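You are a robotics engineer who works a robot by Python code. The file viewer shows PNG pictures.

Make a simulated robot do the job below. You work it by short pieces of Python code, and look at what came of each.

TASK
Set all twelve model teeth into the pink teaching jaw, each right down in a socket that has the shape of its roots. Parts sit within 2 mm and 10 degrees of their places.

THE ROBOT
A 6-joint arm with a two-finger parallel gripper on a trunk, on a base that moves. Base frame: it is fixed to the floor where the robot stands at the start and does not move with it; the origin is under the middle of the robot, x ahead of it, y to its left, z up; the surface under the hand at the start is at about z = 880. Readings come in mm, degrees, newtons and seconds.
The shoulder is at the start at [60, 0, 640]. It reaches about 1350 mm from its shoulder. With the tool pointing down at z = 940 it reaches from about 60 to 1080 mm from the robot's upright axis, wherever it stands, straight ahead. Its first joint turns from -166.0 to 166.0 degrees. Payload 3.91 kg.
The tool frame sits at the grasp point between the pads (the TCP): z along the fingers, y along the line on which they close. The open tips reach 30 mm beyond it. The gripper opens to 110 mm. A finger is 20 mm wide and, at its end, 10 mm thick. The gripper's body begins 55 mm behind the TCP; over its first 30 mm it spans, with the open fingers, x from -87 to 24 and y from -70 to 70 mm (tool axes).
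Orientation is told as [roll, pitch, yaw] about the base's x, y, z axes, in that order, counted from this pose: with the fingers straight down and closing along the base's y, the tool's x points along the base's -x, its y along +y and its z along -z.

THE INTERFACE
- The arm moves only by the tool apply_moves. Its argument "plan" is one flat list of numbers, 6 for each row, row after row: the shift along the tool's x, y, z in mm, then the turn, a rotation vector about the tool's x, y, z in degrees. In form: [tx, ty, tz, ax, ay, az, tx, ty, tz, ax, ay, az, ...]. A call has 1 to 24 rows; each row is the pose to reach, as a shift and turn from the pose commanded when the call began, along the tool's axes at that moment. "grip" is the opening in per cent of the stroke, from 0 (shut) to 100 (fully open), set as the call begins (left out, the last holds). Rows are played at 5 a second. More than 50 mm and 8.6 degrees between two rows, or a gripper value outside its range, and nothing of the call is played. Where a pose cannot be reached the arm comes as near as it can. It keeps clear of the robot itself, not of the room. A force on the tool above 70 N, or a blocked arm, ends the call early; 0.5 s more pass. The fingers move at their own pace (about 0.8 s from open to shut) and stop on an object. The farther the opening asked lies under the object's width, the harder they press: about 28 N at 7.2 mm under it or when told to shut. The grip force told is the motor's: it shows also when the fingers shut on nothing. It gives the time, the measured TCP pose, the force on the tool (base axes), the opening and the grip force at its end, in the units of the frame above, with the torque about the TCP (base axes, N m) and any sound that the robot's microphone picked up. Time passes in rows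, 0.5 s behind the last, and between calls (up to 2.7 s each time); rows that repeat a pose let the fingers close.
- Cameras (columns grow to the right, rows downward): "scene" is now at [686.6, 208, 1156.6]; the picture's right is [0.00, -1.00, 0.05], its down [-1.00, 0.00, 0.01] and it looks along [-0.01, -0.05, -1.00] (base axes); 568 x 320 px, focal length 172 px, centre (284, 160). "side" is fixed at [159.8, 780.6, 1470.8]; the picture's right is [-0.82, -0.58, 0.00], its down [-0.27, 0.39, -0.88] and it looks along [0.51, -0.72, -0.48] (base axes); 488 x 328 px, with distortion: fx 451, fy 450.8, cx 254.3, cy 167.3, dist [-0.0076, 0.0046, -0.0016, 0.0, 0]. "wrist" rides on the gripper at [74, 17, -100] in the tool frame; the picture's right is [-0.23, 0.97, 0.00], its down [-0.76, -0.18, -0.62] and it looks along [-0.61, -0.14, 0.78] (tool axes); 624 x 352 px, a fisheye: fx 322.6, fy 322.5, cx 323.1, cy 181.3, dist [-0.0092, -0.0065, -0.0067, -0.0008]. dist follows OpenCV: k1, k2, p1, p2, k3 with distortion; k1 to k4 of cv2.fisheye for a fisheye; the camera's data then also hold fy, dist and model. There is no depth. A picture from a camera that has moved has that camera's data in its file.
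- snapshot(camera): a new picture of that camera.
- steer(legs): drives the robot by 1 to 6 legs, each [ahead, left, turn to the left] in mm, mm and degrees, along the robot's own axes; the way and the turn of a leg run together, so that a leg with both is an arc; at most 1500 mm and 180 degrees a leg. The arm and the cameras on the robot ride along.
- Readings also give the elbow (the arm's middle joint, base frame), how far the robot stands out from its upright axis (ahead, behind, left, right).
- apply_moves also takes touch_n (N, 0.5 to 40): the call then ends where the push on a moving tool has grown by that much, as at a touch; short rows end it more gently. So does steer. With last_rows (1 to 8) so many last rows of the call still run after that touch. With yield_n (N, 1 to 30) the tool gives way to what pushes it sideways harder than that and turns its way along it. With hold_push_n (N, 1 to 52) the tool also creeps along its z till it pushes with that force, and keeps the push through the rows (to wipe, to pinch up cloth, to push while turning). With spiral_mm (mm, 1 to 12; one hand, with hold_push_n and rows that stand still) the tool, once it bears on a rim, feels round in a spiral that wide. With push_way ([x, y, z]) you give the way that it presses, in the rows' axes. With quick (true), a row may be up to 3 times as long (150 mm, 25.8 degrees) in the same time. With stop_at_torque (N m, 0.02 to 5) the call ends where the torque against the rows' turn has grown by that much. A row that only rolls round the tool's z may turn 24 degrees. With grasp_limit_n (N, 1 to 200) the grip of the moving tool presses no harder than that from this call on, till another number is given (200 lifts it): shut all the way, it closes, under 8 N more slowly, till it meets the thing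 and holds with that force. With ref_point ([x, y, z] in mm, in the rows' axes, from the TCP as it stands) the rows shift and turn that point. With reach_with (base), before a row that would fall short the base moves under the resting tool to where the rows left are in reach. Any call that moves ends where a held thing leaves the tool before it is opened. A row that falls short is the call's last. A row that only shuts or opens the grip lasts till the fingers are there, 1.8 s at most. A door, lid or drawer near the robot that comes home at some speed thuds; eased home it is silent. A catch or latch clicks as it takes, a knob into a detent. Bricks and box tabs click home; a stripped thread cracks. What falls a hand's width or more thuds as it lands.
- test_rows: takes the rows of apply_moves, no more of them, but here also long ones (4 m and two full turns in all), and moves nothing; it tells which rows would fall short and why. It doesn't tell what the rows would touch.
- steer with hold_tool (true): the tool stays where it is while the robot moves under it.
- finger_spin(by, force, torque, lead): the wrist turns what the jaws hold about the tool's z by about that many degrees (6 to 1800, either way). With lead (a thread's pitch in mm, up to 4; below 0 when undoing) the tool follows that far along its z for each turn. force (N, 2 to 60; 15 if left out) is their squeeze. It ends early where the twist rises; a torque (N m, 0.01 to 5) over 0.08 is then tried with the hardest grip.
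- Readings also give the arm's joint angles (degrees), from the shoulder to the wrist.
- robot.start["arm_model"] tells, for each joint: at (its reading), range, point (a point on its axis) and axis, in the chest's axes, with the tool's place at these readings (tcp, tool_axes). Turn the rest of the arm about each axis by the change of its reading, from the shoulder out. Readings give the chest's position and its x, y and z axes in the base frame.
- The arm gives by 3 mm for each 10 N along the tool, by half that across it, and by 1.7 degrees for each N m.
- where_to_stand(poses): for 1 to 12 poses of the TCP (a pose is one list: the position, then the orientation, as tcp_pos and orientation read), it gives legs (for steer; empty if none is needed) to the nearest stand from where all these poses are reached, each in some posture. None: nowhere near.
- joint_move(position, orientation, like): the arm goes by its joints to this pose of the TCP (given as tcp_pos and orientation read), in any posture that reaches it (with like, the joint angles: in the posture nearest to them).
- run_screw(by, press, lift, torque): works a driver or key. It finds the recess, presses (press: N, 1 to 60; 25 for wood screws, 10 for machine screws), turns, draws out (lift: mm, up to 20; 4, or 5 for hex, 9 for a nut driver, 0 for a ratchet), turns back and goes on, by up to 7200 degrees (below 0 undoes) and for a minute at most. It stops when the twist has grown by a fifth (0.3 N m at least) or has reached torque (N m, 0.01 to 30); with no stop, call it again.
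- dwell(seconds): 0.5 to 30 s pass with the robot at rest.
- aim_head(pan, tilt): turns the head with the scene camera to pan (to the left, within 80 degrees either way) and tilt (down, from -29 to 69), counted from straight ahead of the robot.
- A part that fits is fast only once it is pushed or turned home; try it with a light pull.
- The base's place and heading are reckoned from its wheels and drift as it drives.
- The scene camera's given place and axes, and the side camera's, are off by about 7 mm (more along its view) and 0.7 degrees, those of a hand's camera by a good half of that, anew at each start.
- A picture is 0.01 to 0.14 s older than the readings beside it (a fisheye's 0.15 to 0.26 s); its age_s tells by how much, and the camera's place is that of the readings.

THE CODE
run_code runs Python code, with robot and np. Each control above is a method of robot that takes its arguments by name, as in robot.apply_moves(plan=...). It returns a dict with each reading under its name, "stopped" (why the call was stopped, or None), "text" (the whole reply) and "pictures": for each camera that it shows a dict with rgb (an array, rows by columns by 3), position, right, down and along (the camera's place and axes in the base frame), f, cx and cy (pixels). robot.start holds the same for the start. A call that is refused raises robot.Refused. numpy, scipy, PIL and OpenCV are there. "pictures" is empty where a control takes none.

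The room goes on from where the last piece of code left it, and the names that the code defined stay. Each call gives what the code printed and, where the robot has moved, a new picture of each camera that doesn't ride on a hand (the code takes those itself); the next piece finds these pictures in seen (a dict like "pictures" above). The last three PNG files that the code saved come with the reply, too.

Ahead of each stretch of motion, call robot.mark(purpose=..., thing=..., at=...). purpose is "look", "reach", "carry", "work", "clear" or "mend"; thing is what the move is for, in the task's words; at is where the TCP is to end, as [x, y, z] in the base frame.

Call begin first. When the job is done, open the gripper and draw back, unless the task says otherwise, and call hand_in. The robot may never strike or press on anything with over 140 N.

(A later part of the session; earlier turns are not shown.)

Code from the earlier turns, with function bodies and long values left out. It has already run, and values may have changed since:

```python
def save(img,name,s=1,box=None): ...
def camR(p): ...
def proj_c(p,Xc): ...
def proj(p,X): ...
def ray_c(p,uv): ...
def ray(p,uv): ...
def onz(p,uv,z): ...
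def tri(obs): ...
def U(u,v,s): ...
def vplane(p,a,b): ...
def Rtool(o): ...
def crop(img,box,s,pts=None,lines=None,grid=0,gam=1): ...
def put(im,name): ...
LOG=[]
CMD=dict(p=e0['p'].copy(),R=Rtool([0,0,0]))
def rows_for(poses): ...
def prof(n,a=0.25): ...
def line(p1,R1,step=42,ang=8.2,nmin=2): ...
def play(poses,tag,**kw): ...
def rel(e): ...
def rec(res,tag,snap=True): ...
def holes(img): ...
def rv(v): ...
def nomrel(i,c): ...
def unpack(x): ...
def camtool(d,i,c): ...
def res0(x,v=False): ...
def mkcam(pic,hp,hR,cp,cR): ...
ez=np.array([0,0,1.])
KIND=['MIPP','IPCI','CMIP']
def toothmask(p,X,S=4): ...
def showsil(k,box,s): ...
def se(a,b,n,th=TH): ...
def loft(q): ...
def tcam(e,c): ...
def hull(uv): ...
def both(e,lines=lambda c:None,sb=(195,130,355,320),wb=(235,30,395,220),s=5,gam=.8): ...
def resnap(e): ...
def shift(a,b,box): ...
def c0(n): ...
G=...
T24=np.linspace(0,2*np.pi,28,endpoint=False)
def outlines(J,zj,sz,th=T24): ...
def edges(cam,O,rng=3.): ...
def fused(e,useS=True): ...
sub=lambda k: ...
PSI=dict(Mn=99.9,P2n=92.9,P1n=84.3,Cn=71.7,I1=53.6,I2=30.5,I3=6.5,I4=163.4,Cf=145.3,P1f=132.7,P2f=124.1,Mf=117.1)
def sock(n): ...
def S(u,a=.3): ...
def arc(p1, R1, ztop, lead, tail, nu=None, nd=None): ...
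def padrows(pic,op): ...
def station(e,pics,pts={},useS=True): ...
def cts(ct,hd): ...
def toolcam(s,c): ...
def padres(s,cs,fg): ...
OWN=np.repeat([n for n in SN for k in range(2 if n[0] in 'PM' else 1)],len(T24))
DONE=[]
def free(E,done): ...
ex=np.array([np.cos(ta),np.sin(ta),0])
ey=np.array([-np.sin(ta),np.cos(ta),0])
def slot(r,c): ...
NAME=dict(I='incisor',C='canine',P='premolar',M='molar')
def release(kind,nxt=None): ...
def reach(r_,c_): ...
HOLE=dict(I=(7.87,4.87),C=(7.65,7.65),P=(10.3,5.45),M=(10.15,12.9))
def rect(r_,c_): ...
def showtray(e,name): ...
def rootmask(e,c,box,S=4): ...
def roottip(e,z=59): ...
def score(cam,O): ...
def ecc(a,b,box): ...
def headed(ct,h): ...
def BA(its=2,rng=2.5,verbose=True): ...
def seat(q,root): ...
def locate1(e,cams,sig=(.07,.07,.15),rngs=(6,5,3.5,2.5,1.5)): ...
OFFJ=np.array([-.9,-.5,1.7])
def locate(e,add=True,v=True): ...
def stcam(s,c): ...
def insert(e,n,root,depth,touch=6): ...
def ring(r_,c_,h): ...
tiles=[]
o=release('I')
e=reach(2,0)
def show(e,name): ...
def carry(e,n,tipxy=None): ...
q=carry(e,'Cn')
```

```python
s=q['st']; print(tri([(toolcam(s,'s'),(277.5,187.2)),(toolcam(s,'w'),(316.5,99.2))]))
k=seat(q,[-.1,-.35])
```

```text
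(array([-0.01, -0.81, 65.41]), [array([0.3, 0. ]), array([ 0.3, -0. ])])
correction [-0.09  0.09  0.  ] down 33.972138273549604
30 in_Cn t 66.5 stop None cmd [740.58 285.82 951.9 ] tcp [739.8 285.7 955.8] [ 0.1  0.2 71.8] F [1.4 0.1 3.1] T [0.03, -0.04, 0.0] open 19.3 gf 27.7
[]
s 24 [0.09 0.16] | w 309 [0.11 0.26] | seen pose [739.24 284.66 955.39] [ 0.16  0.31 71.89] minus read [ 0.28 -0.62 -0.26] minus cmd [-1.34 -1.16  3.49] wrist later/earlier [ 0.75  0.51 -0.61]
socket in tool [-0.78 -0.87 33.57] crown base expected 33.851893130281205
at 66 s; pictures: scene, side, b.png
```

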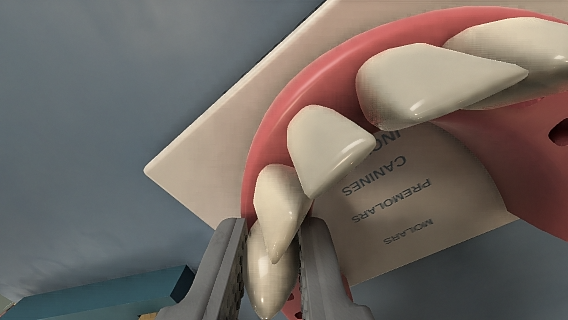

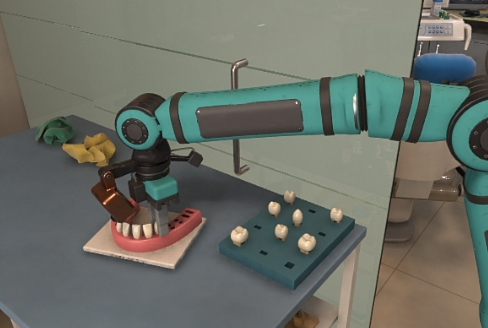

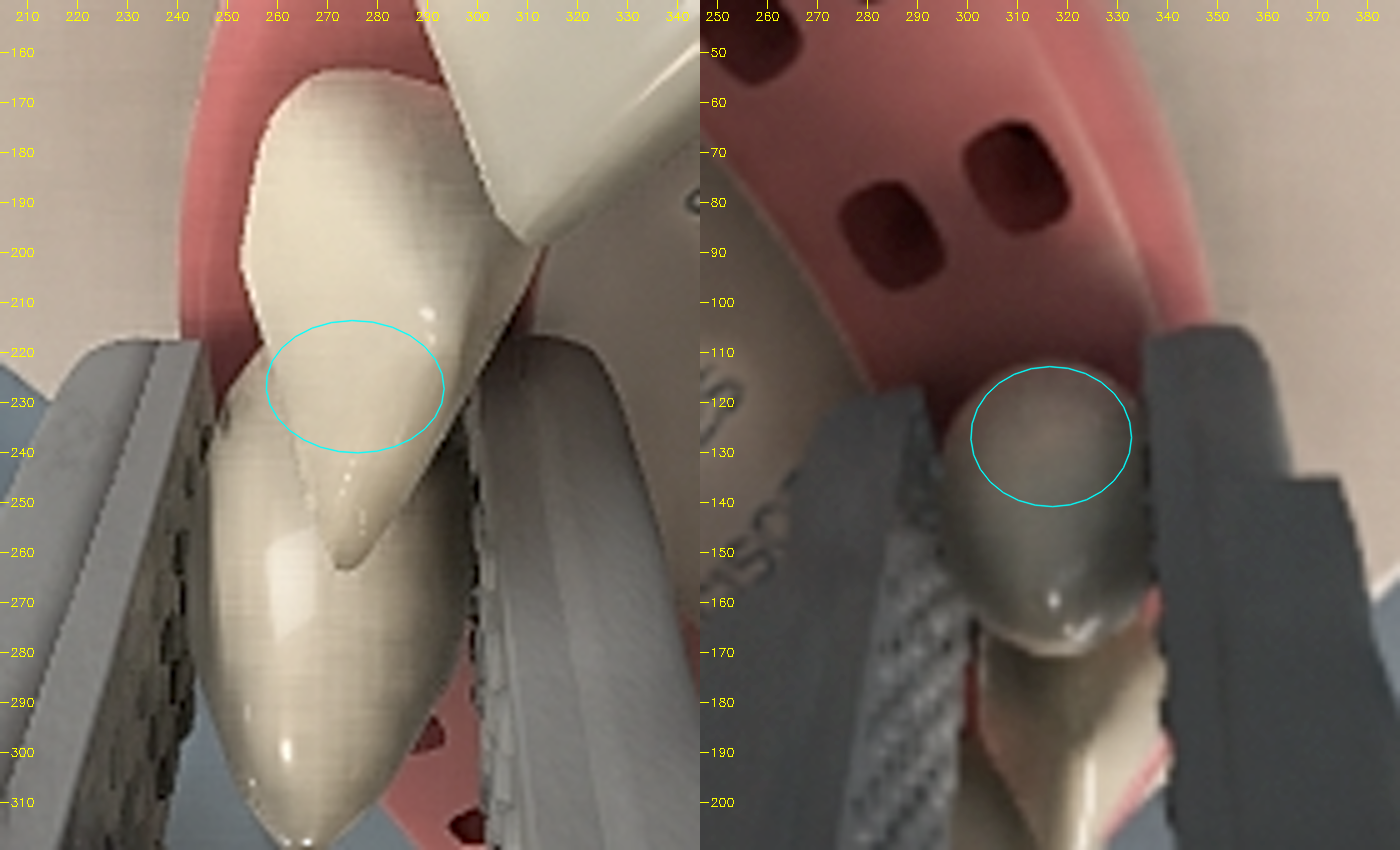

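```python
DONE.append('Cn'); o=release('C'); assert o['open']>28
put(both(o),'b.png'); OFFT=np.array([-1.3,-1.1,1.9])
e=reach(1,2); showtray(e,'a.png')
```

```text
31 open t 67.9 stop None cmd [740.58 285.82 951.9 ] tcp [738.6 284.9 955. ] [ 0.3  0.4 71.9] F [-1.2 -0.7  0.6] T [-0.01, 0.0, 0.03] open 34.5 gf 0.1
32 at_12 t 71.3 stop None cmd [540.26  84.57 941.3 ] tcp [540.5  83.8 941.9] [-0.1  0.1 87.3] F [-0.6 -0.3  0.4] T [-0.03, -0.03, -0.01] open 34.5 gf 0.2
slot in tool [-0.03  1.05 38.87] pose minus cmd [-0.31 -1.06  1.47] read minus cmd [-0.31 -1.06  1.47]
at 71 s; pictures: scene, side, b.png, a.png
```

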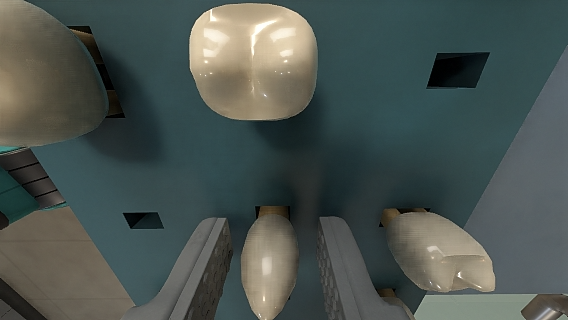

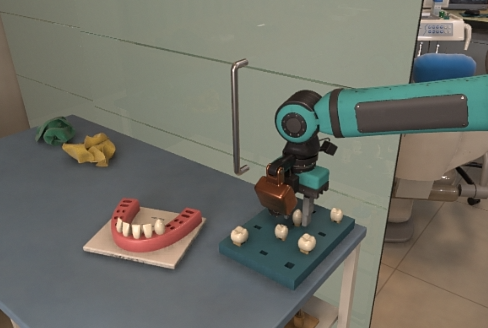

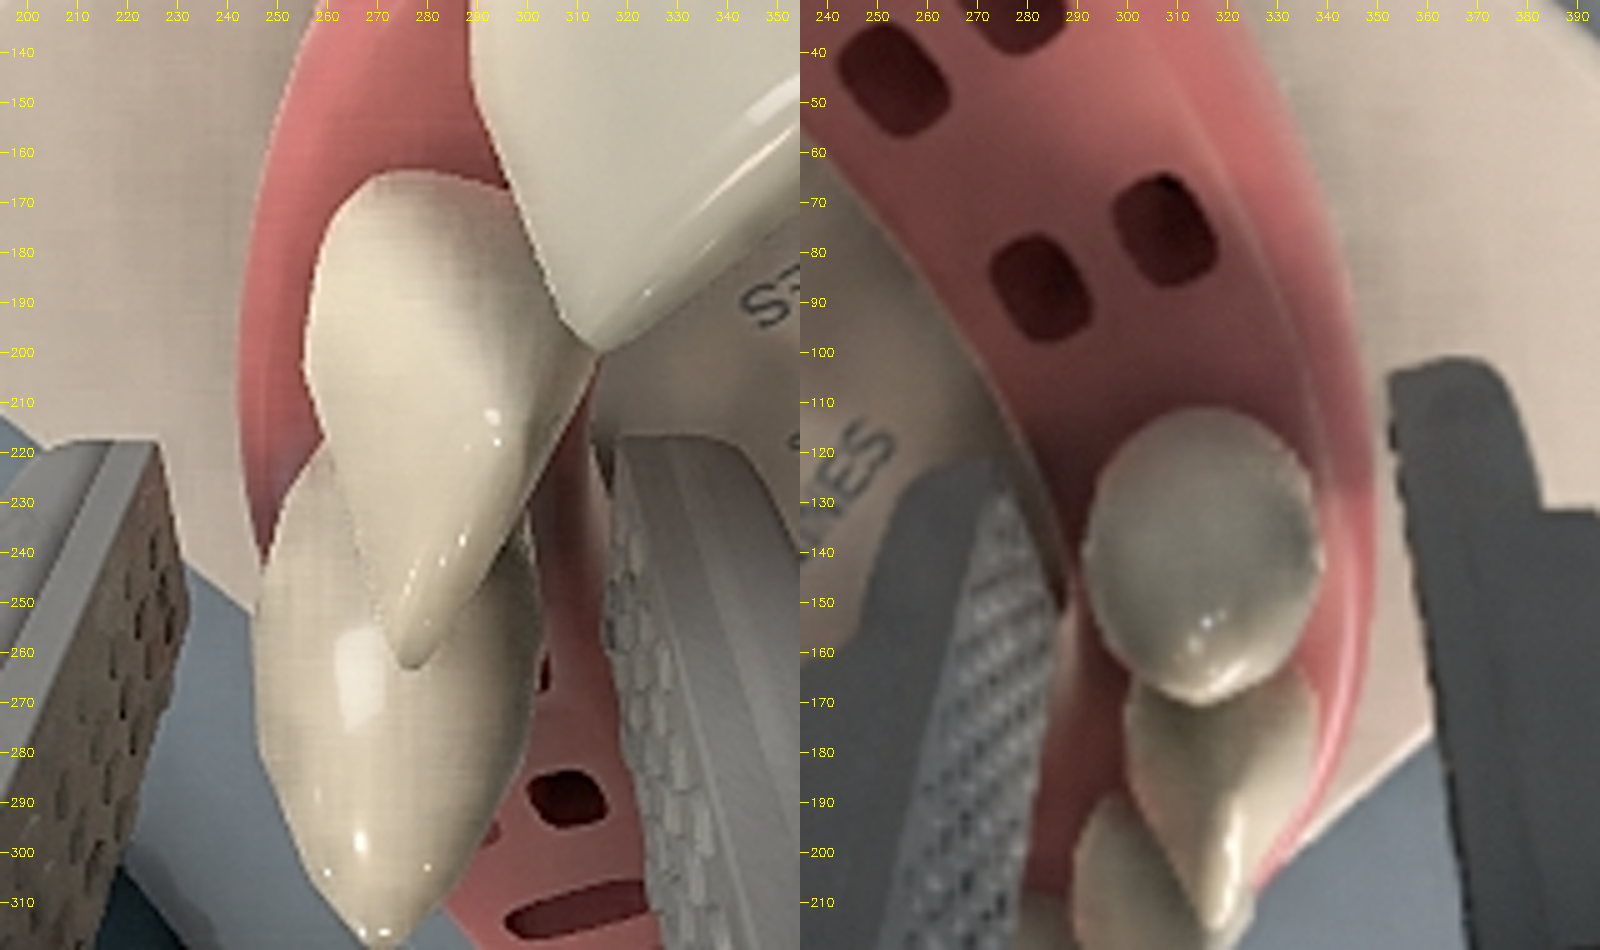

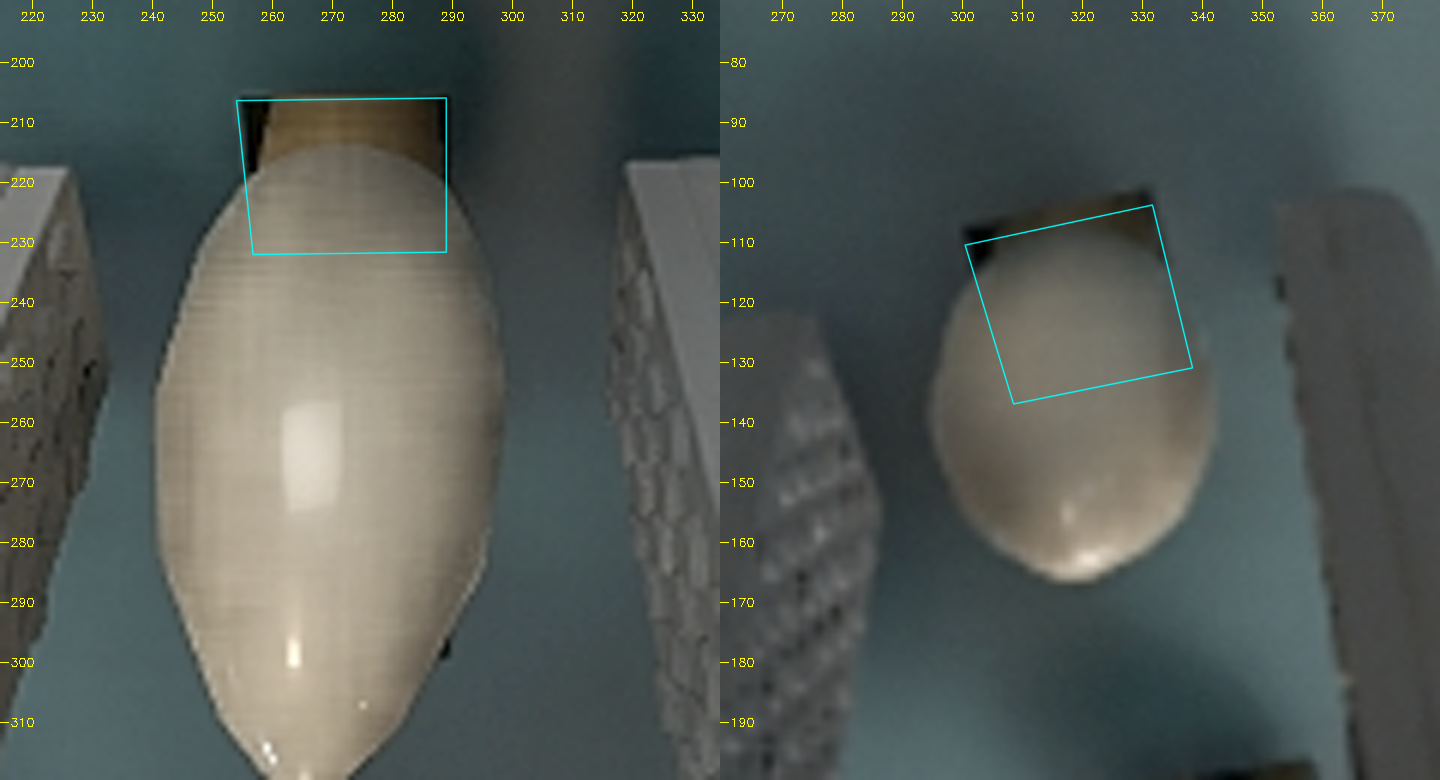

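```python
def carry(e,n,tipxy=None,ztop=1026,L=20):
    kind=KIND[e['slot'][0]][e['slot'][1]]; assert kind==n[0]
    s=e['st']; t=s['R'].T@(slot(*e['slot'])-s['p'])
    g=play([(CMD['p'],CMD['R'])],'grip',grip=0)
    assert 13<g['open']<34 and g['res']['grip_force']>15
    t=t-s['R'].T@(fused(g)[0]-s['p0']); print('slot in tool at grip',t)
    tip=np.r_[[t[0],t[1]*.5] if tipxy is None else tipxy,t[2]+L]; R1=Rtool([0,0,PSI[n]])
    ps=arc(sock(n)+ez*5.5-R1@tip-OFFJ,R1,ztop,2,3,nu=5,nd=4)
    tx=robot.test_rows(plan=rows_for(ps))['text']; assert 'every row is in reach' in tx,tx
    robot.mark(purpose='carry',thing='model tooth (%s)'%NAME[kind],at=list(sock(n)+ez*33))
    q=play(ps,'pre_'+n); q['sock']=n; q['base']=t[2]-6.4; q['tip']=tip
    s=locate(q); print('tip',q['tip'],'socket in tool',s['R'].T@(sock(n)-s['p'])); show(q,'a.png'); return q
q=carry(e,'Cf',L=21.5)
```

```text
33 grip t 71.9 stop None cmd [540.26  84.57 941.3 ] tcp [539.5  84.4 941.7] [ 0.   0.1 87.3] F [0.3 0.4 1.5] T [-0.05, 0.03, -0.01] open 19.0 gf 28.3
slot in tool at grip [ 0.86  0.43 38.63]
34 pre_Cf t 75.9 stop None cmd [829.89 315.83 985.75] tcp [829.4 315.5 985.8] [ -0.1   0.1 145.2] F [ 0.3  0.1 -0.5] T [0.01, 0.01, 0.01] open 19.0 gf 28.4
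s 126 [0.11 0.25] | w 284 [0.09 0.24] | seen pose [829.12 315.6  986.86] [ -0.07   0.01 145.19] minus read [-0.14 -0.04  0.58] minus cmd [-0.76 -0.24  1.11] wrist later/earlier [-0.19  0.28 -1.39]
tip [ 0.86  0.22 60.13] socket in tool [ 0.89  0.59 65.04]
at 76 s; pictures: scene, side, a.png
```

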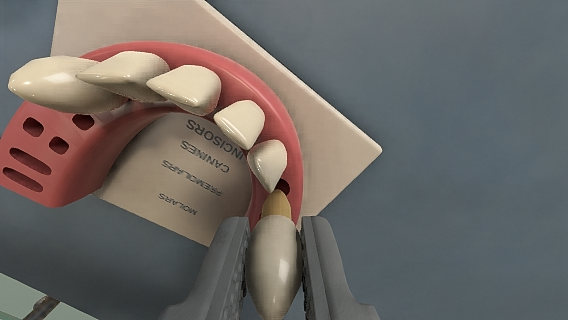

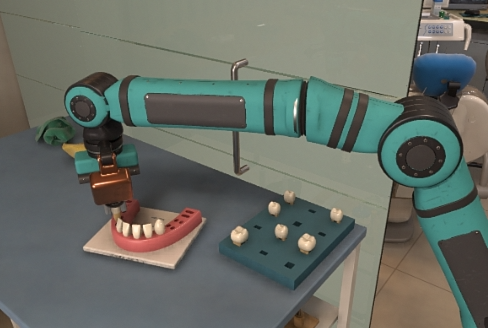

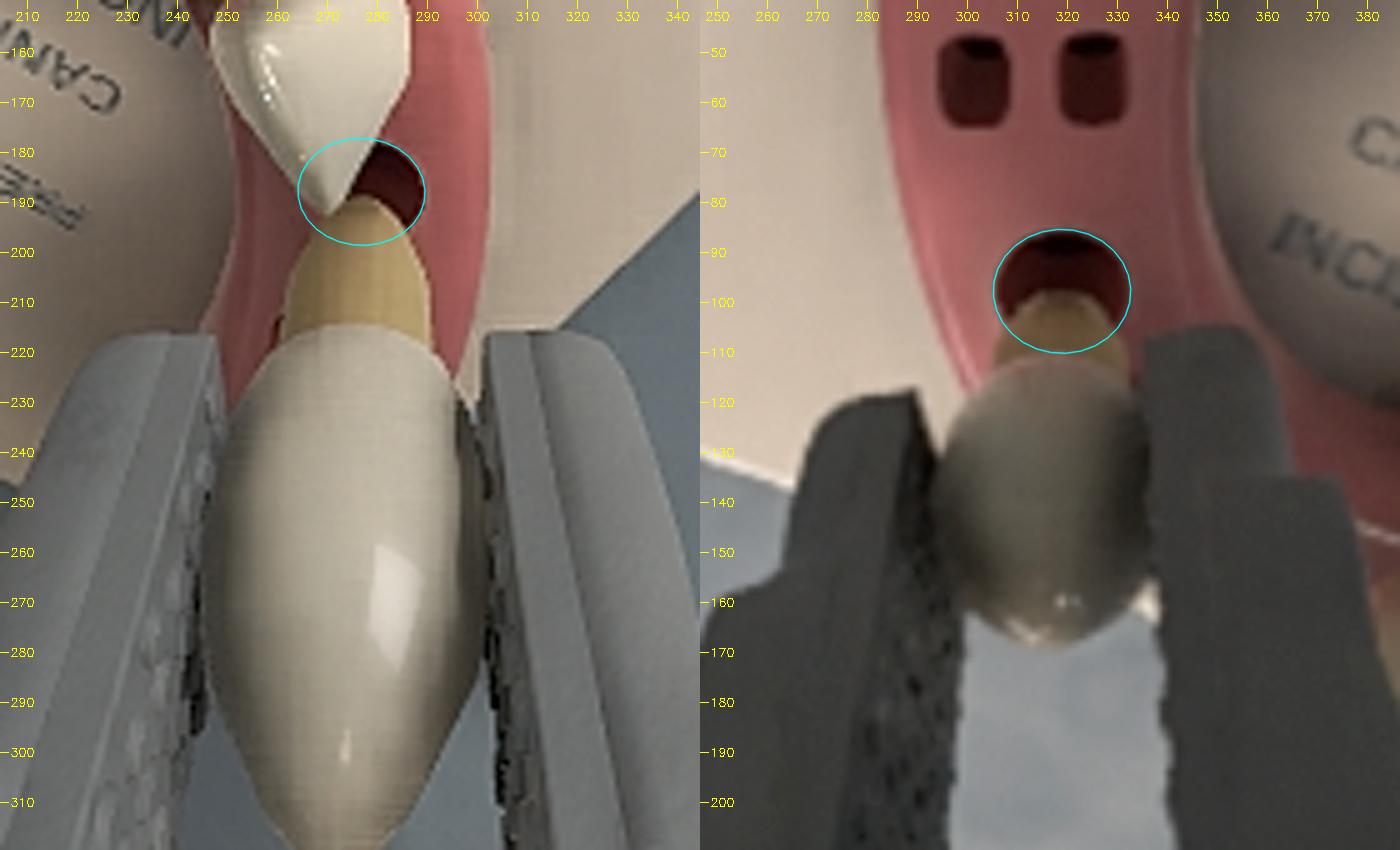

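```python
s=q['st']; T,rs=tri([(toolcam(s,'s'),(276.5,188.3)),(toolcam(s,'w'),(319,97.3))]); print(T,rs)
q['base']=33.4+T[2]-65.41
k=seat(q,[T[0],T[1]*.7])
```

```text
[ 0.98  0.73 65.06] [array([0.1, 0. ]), array([ 0.1, -0. ])]
correction [-0.03  0.14  0.  ] down 34.07980237989125
35 in_Cf t 78.2 stop None cmd [829.85 315.98 951.67] tcp [830.2 314.8 954.3] [ -0.2   0.1 145.2] F [-1.3 -0.2  3.4] T [0.02, 0.03, 0.02] open 19.0 gf 27.4
[]
w 280 [0.1 0.3] | seen pose [829.26 315.11 954.31] [ -0.23   0.01 145.16] minus read [-0.41  0.4  -0.71] minus cmd [-0.6  -0.86  2.64] wrist later/earlier [-0.31  0.31 -0.54]
socket in tool [ 0.5   0.32 32.49] crown base expected 33.0542769777434
at 78 s; pictures: scene, side, b.png
```

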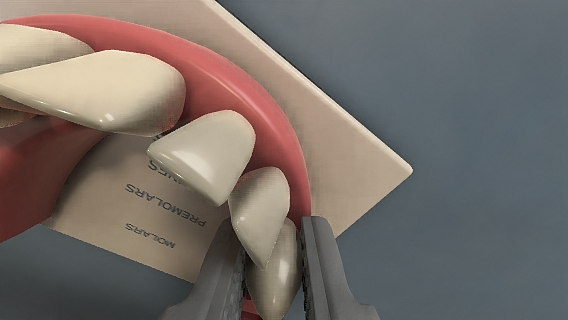

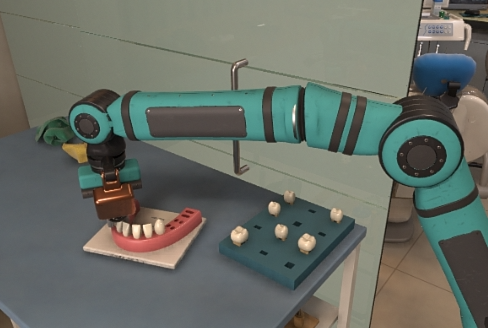

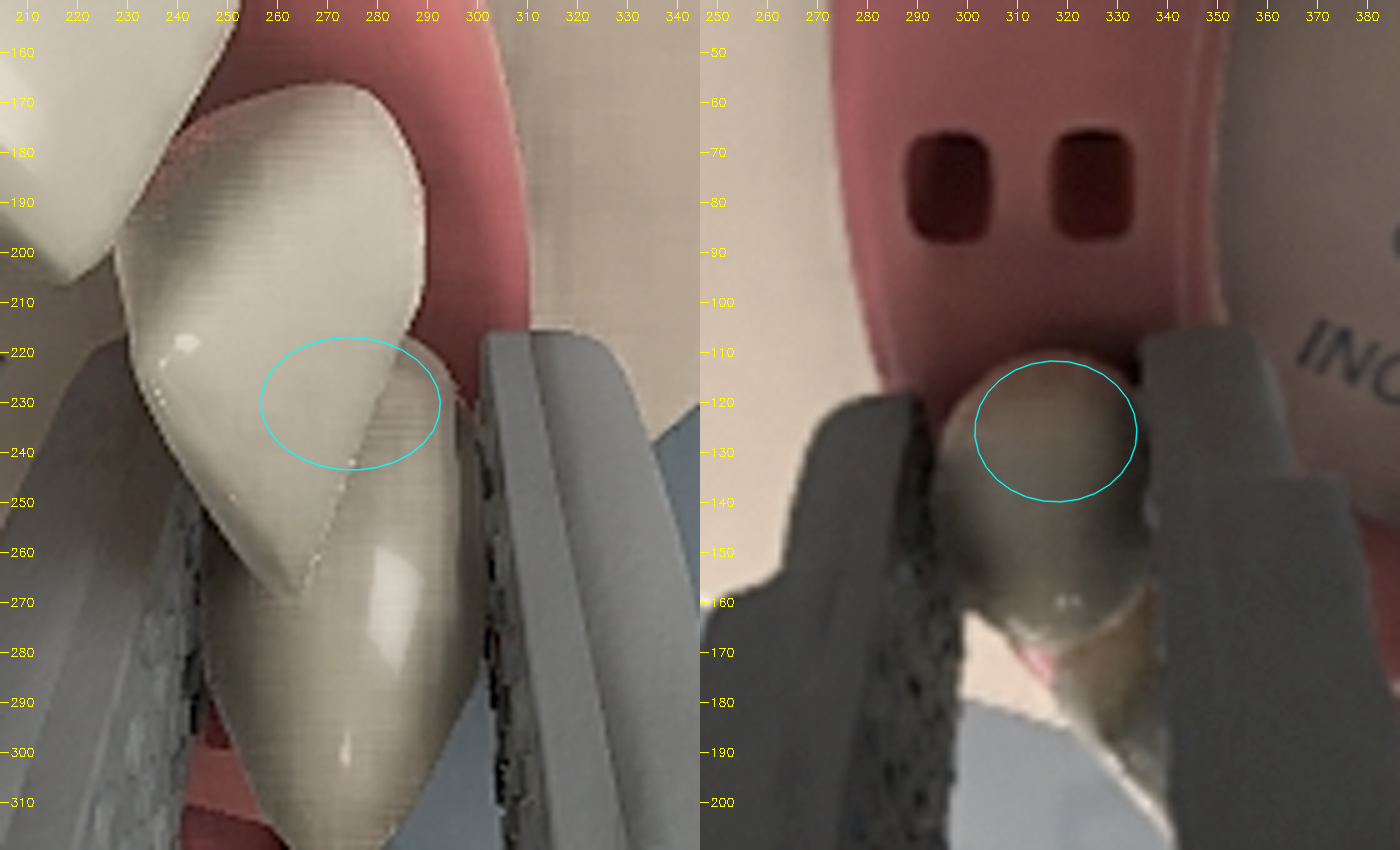

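```python
DONE.append('Cf'); o=release('C'); assert o['open']>28
put(both(o),'b.png'); OFFT=np.array([-1.1,-1.1,1.6])
e=reach(1,1); showtray(e,'a.png')
```

```text
36 open t 79.1 stop None cmd [829.85 315.98 951.67] tcp [830.3 316.8 952.3] [ -0.1   0.1 145.2] F [0.9 0.3 0.2] T [0.02, 0.0, 0.0] open 34.1 gf 0.0
37 at_11 t 83.0 stop None cmd [542.78 144.51 941.6 ] tcp [543.3 143.  943.7] [-0.1  0.  87.4] F [0.  0.9 0.2] T [-0.02, 0.01, 0.01] open 38.2 gf 0.0
slot in tool [-0.8   0.55 40.25] pose minus cmd [-0.68 -1.87  2.55] read minus cmd [-0.71 -1.53  1.7 ]
at 83 s; pictures: scene, side, b.png, a.png
```

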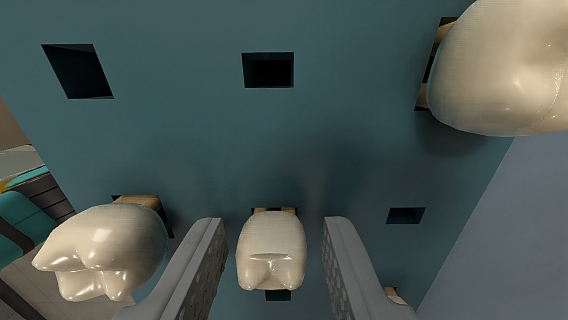

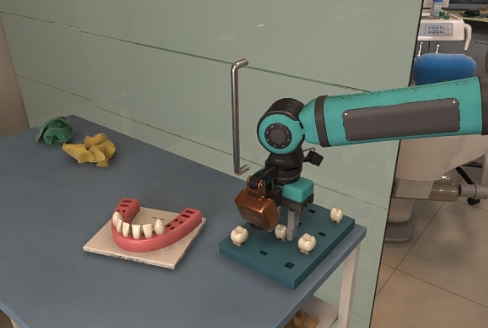

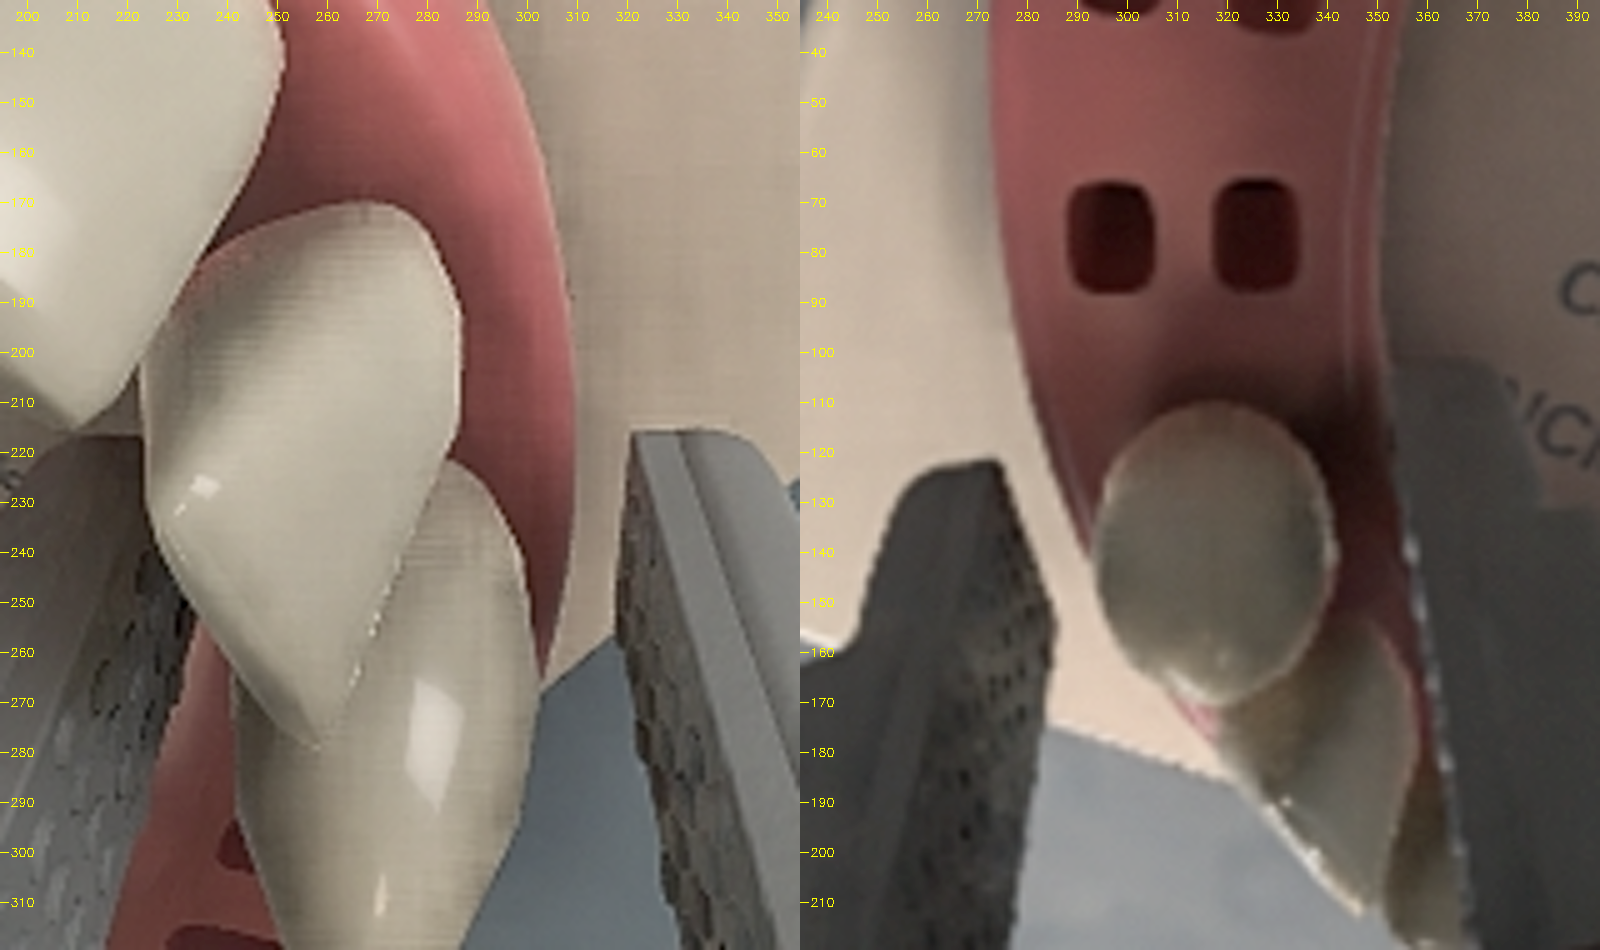

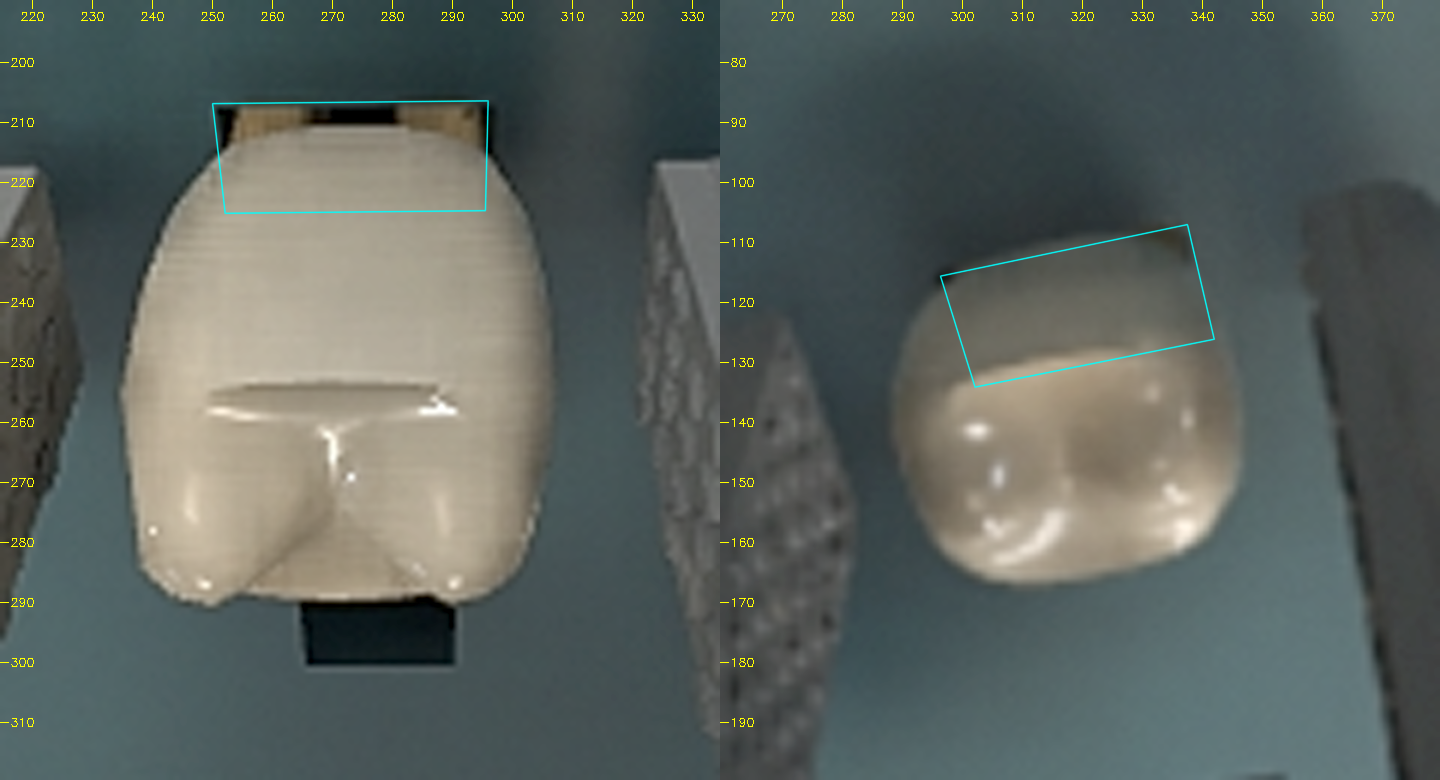

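```python
q=carry(e,'P1n',ztop=1022)
```

```text
38 grip t 83.5 stop None cmd [542.78 144.51 941.6 ] tcp [543.2 143.4 943.6] [ 0.   0.1 87.4] F [-0.1  0.2  0. ] T [0.0, -0.05, -0.02] open 23.8 gf 27.9
slot in tool at grip [-0.37  0.42 40.17]
39 pre_P1n t 86.4 stop None cmd [736.14 260.8  985.79] tcp [734.9 260.1 987.1] [-0.1 -0.1 84.5] F [-0.6  0.7  0.3] T [0.02, 0.0, -0.06] open 23.8 gf 27.8
s 168 [0.1  0.23] | w 303 [0.1  0.25] | seen pose [735.75 259.11 987.33] [-0.08 -0.04 84.56] minus read [ 0.91 -0.83 -0.05] minus cmd [-0.39 -1.68  1.54] wrist later/earlier [0.05 0.25 0.81]
tip [-0.37  0.21 60.17] socket in tool [-1.45  0.92 65.51]
at 86 s; pictures: scene, side, a.png
```

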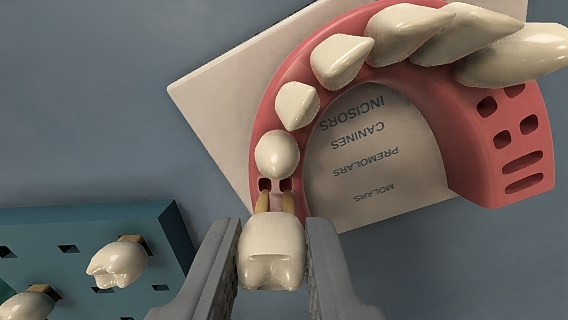

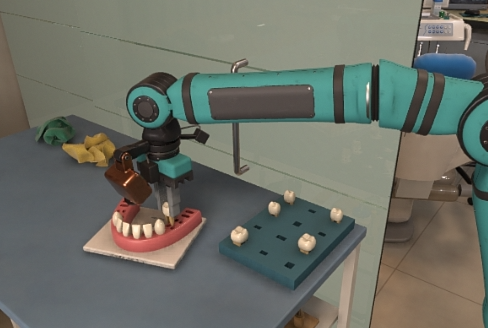

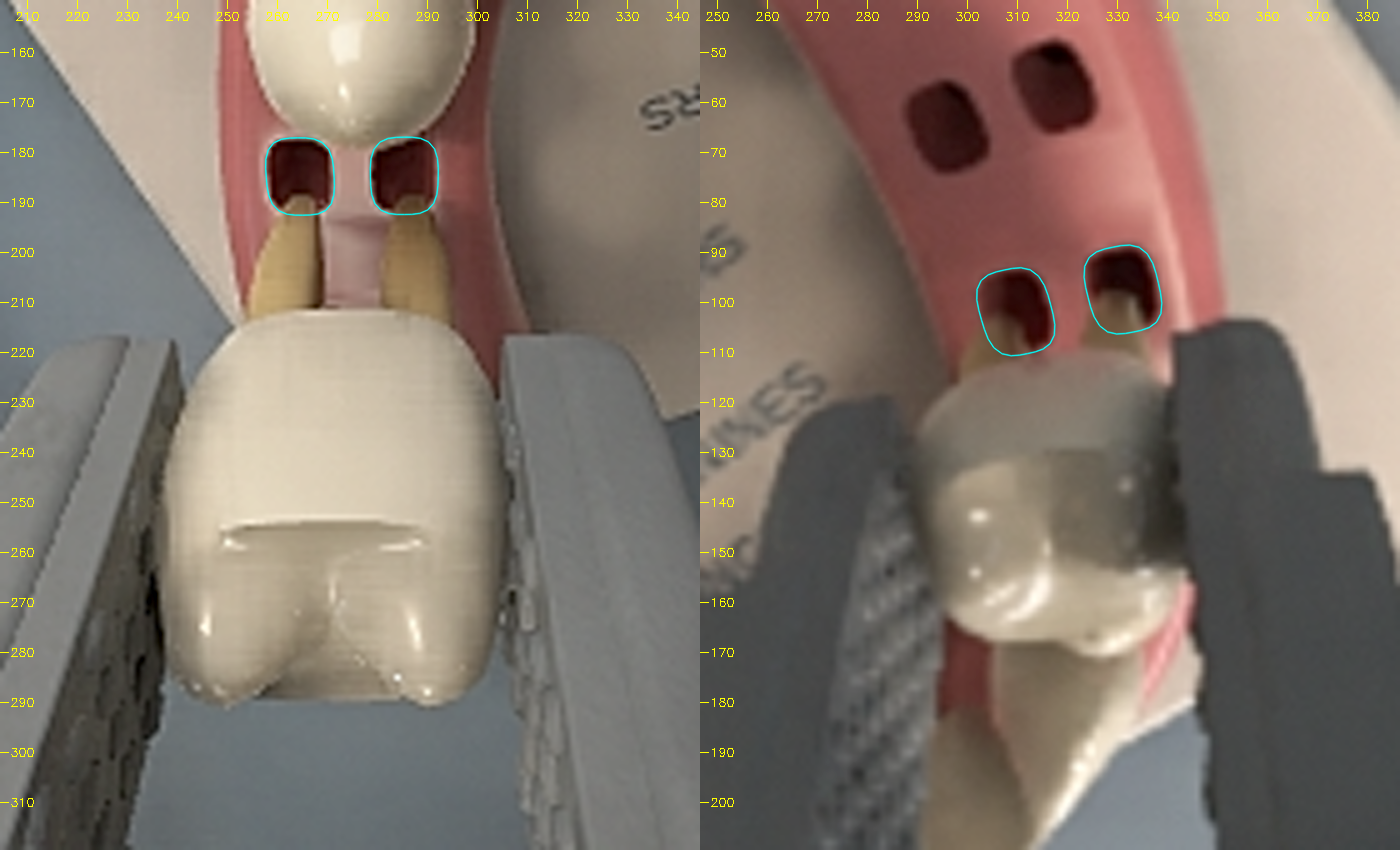

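```python
def tips(q,pairs):
    s=q['st']; T=[tri([(toolcam(s,'s'),a),(toolcam(s,'w'),b)]) for a,b in pairs]; print(T); return np.mean([t[0] for t in T],0)
T=tips(q,[((265,188.5),(330,97.5)),((287,188.5),(307.5,102))])
k=seat(q,T)
```

```text
[(array([-0.04,  6.73, 63.93]), [array([0., 0.]), array([ 0., -0.])]), (array([ 0.14, -6.15, 63.99]), [array([-0.1, -0. ]), array([-0.1,  0. ])])]
correction [-0.2   0.98  0.  ] down 33.61781989574672
40 in_P1n t 88.5 stop None cmd [735.95 261.77 952.17] tcp [734.7 261.5 955.3] [-0.1  0.  84.5] F [ 0.5 -3.2  4. ] T [-0.09, 0.01, -0.01] open 23.8 gf 28.0
[]
s 34 [0.1  0.22] | w 265 [0.11 0.28] | seen pose [734.45 260.94 955.69] [-0.16  0.01 84.54] minus read [-0.04  0.02  0.21] minus cmd [-1.49 -0.83  3.51] wrist later/earlier [ 0.15  0.06 -0.06]
socket in tool [ 0.18 -0.55 33.87] crown base expected 33.773902201490955
at 89 s; pictures: scene, side, b.png
```

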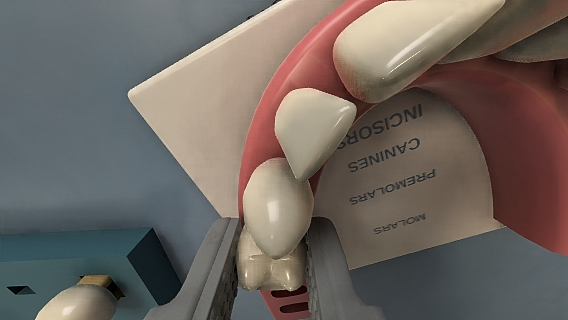

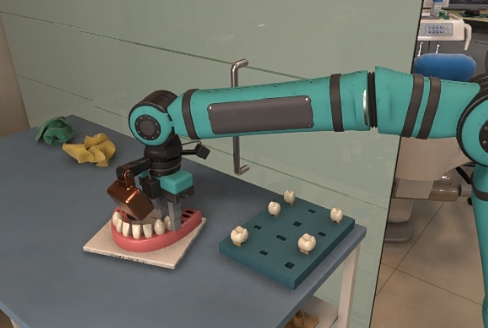

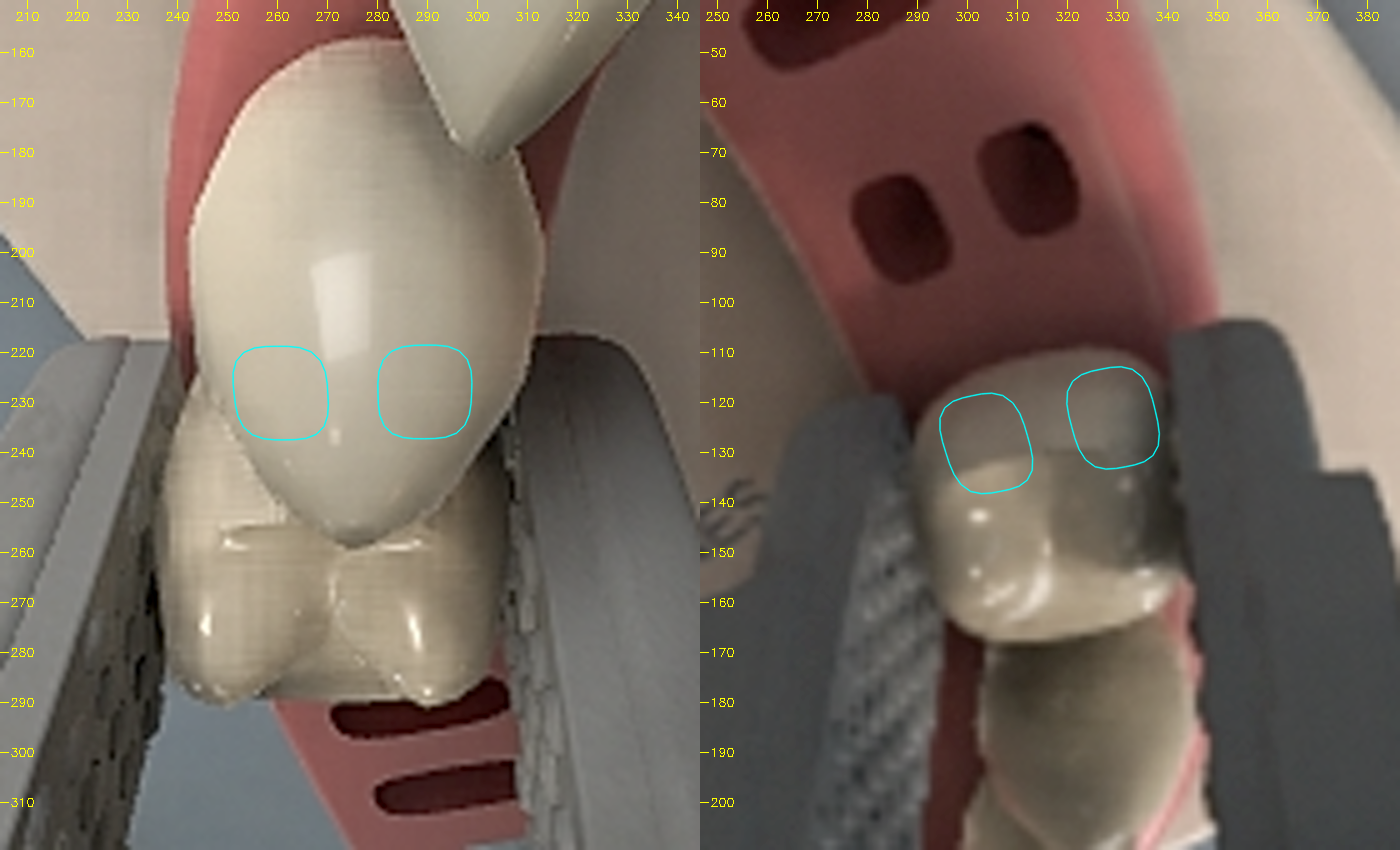

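```python
DONE.append('P1n'); o=release('P'); assert o['open']>33
put(both(o),'b.png'); OFFT=np.array([-1.0,-1.2,1.8])
e=reach(0,2); showtray(e,'a.png')
```

```text
41 open t 89.9 stop None cmd [735.95 261.77 952.17] tcp [734.5 261.6 955.7] [-0.1  0.  84.5] F [0.  0.4 0. ] T [0.01, 0.02, 0.0] open 39.0 gf 0.1
42 at_02 t 93.0 stop None cmd [599.9   81.95 941.4 ] tcp [598.6  80.6 943. ] [-0.2  0.2 87.3] F [-0.4  0.1 -0.4] T [-0.03, 0.0, 0.02] open 39.0 gf 0.1
slot in tool [-0.5  -0.58 39.18] pose minus cmd [-1.74 -1.53  1.68] read minus cmd [-1.74 -1.53  1.68]
at 93 s; pictures: scene, side, b.png, a.png
```

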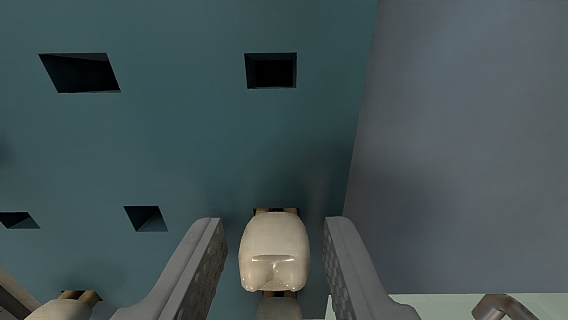

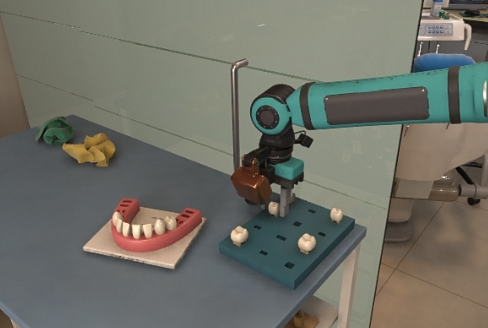

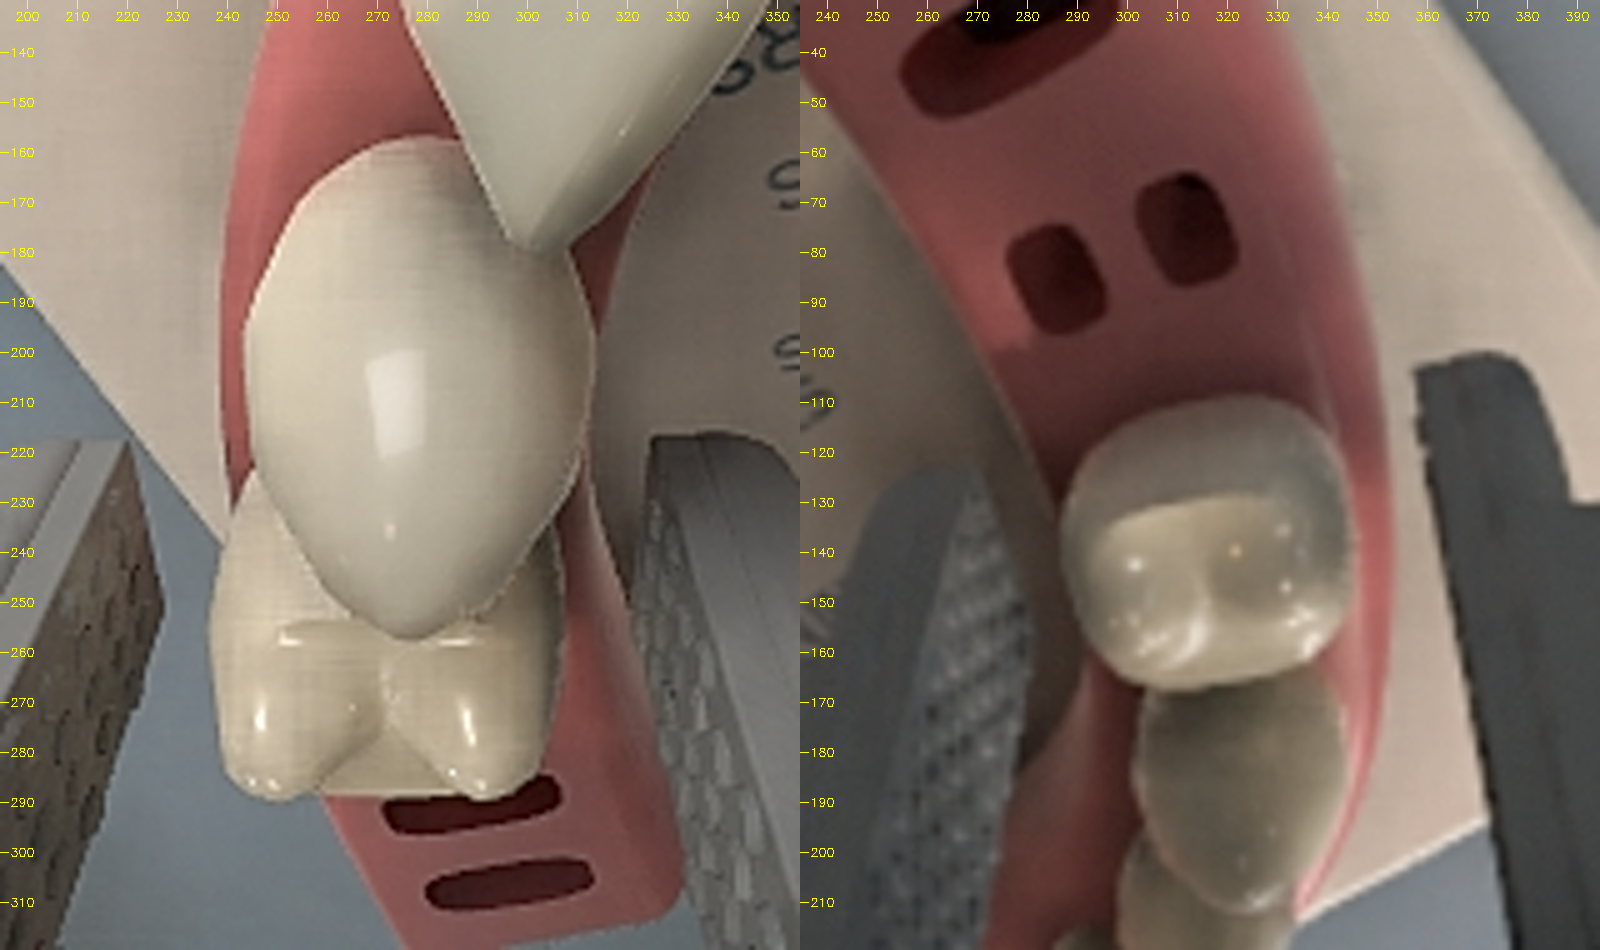

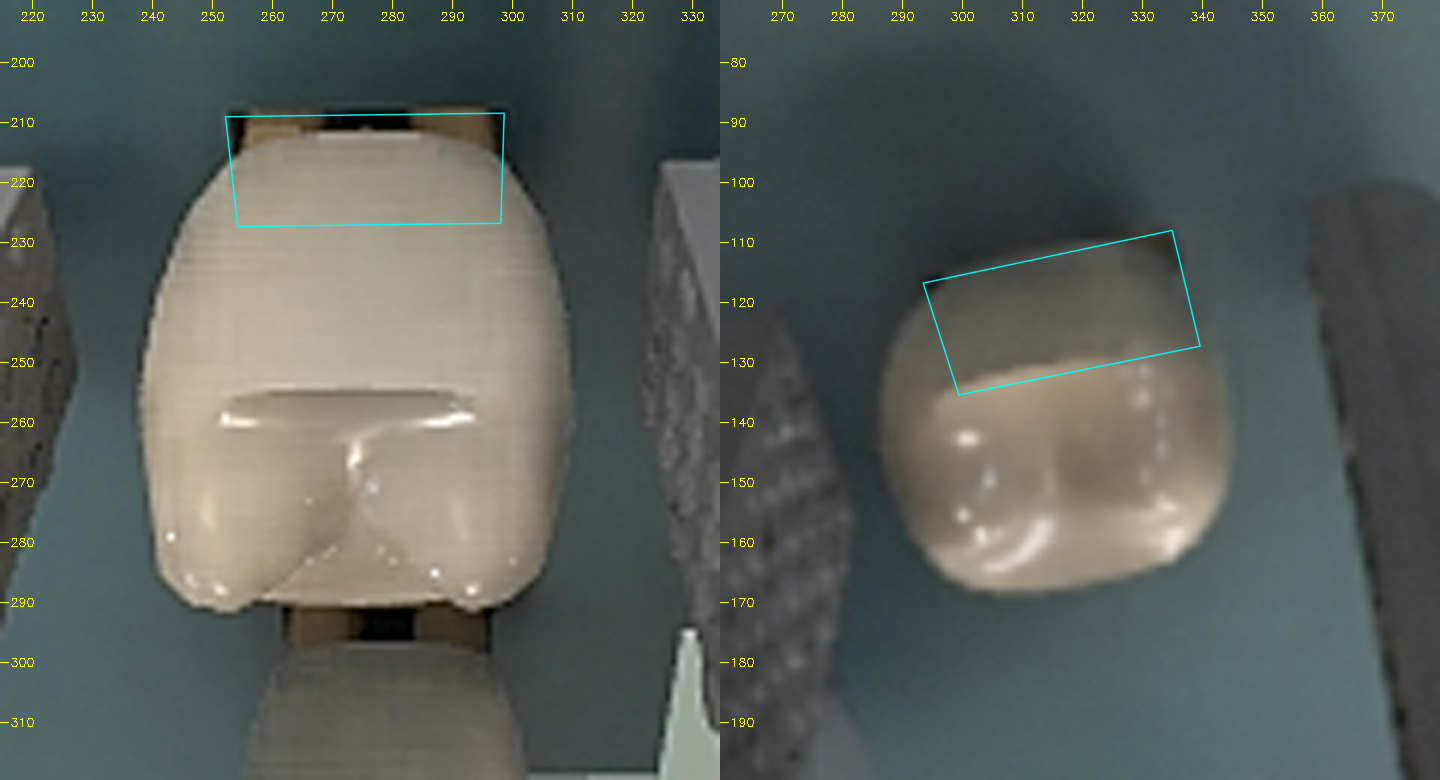

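```python
OFFJ=np.array([-.9,-.7,1.7])
q=carry(e,'P1f',ztop=1022,L=20.5)
```

```text
43 grip t 93.6 stop None cmd [599.9   81.95 941.4 ] tcp [598.8  81.  942.9] [-0.2  0.2 87.3] F [ 0.8 -0.6 -0.2] T [-0.01, -0.02, -0.02] open 24.1 gf 28.1
slot in tool at grip [-0.14 -0.39 39.11]
44 pre_P1f t 97.4 stop None cmd [848.91 298.7  985.23] tcp [846.7 300.  986.8] [ -0.1   0.1 132.5] F [ 0.5 -0.9  0.7] T [-0.02, 0.02, -0.01] open 24.1 gf 27.7
s 107 [0.12 0.3 ] | w 237 [0.11 0.26] | seen pose [846.35 298.27 988.13] [ -0.08   0.16 132.64] minus read [-0.15 -0.32  0.53] minus cmd [-2.56 -0.42  2.9 ] wrist later/earlier [-0.38  0.42 -1.8 ]
tip [-0.14 -0.2  59.61] socket in tool [ 1.   -1.14 66.32]
at 97 s; pictures: scene, side, a.png
```

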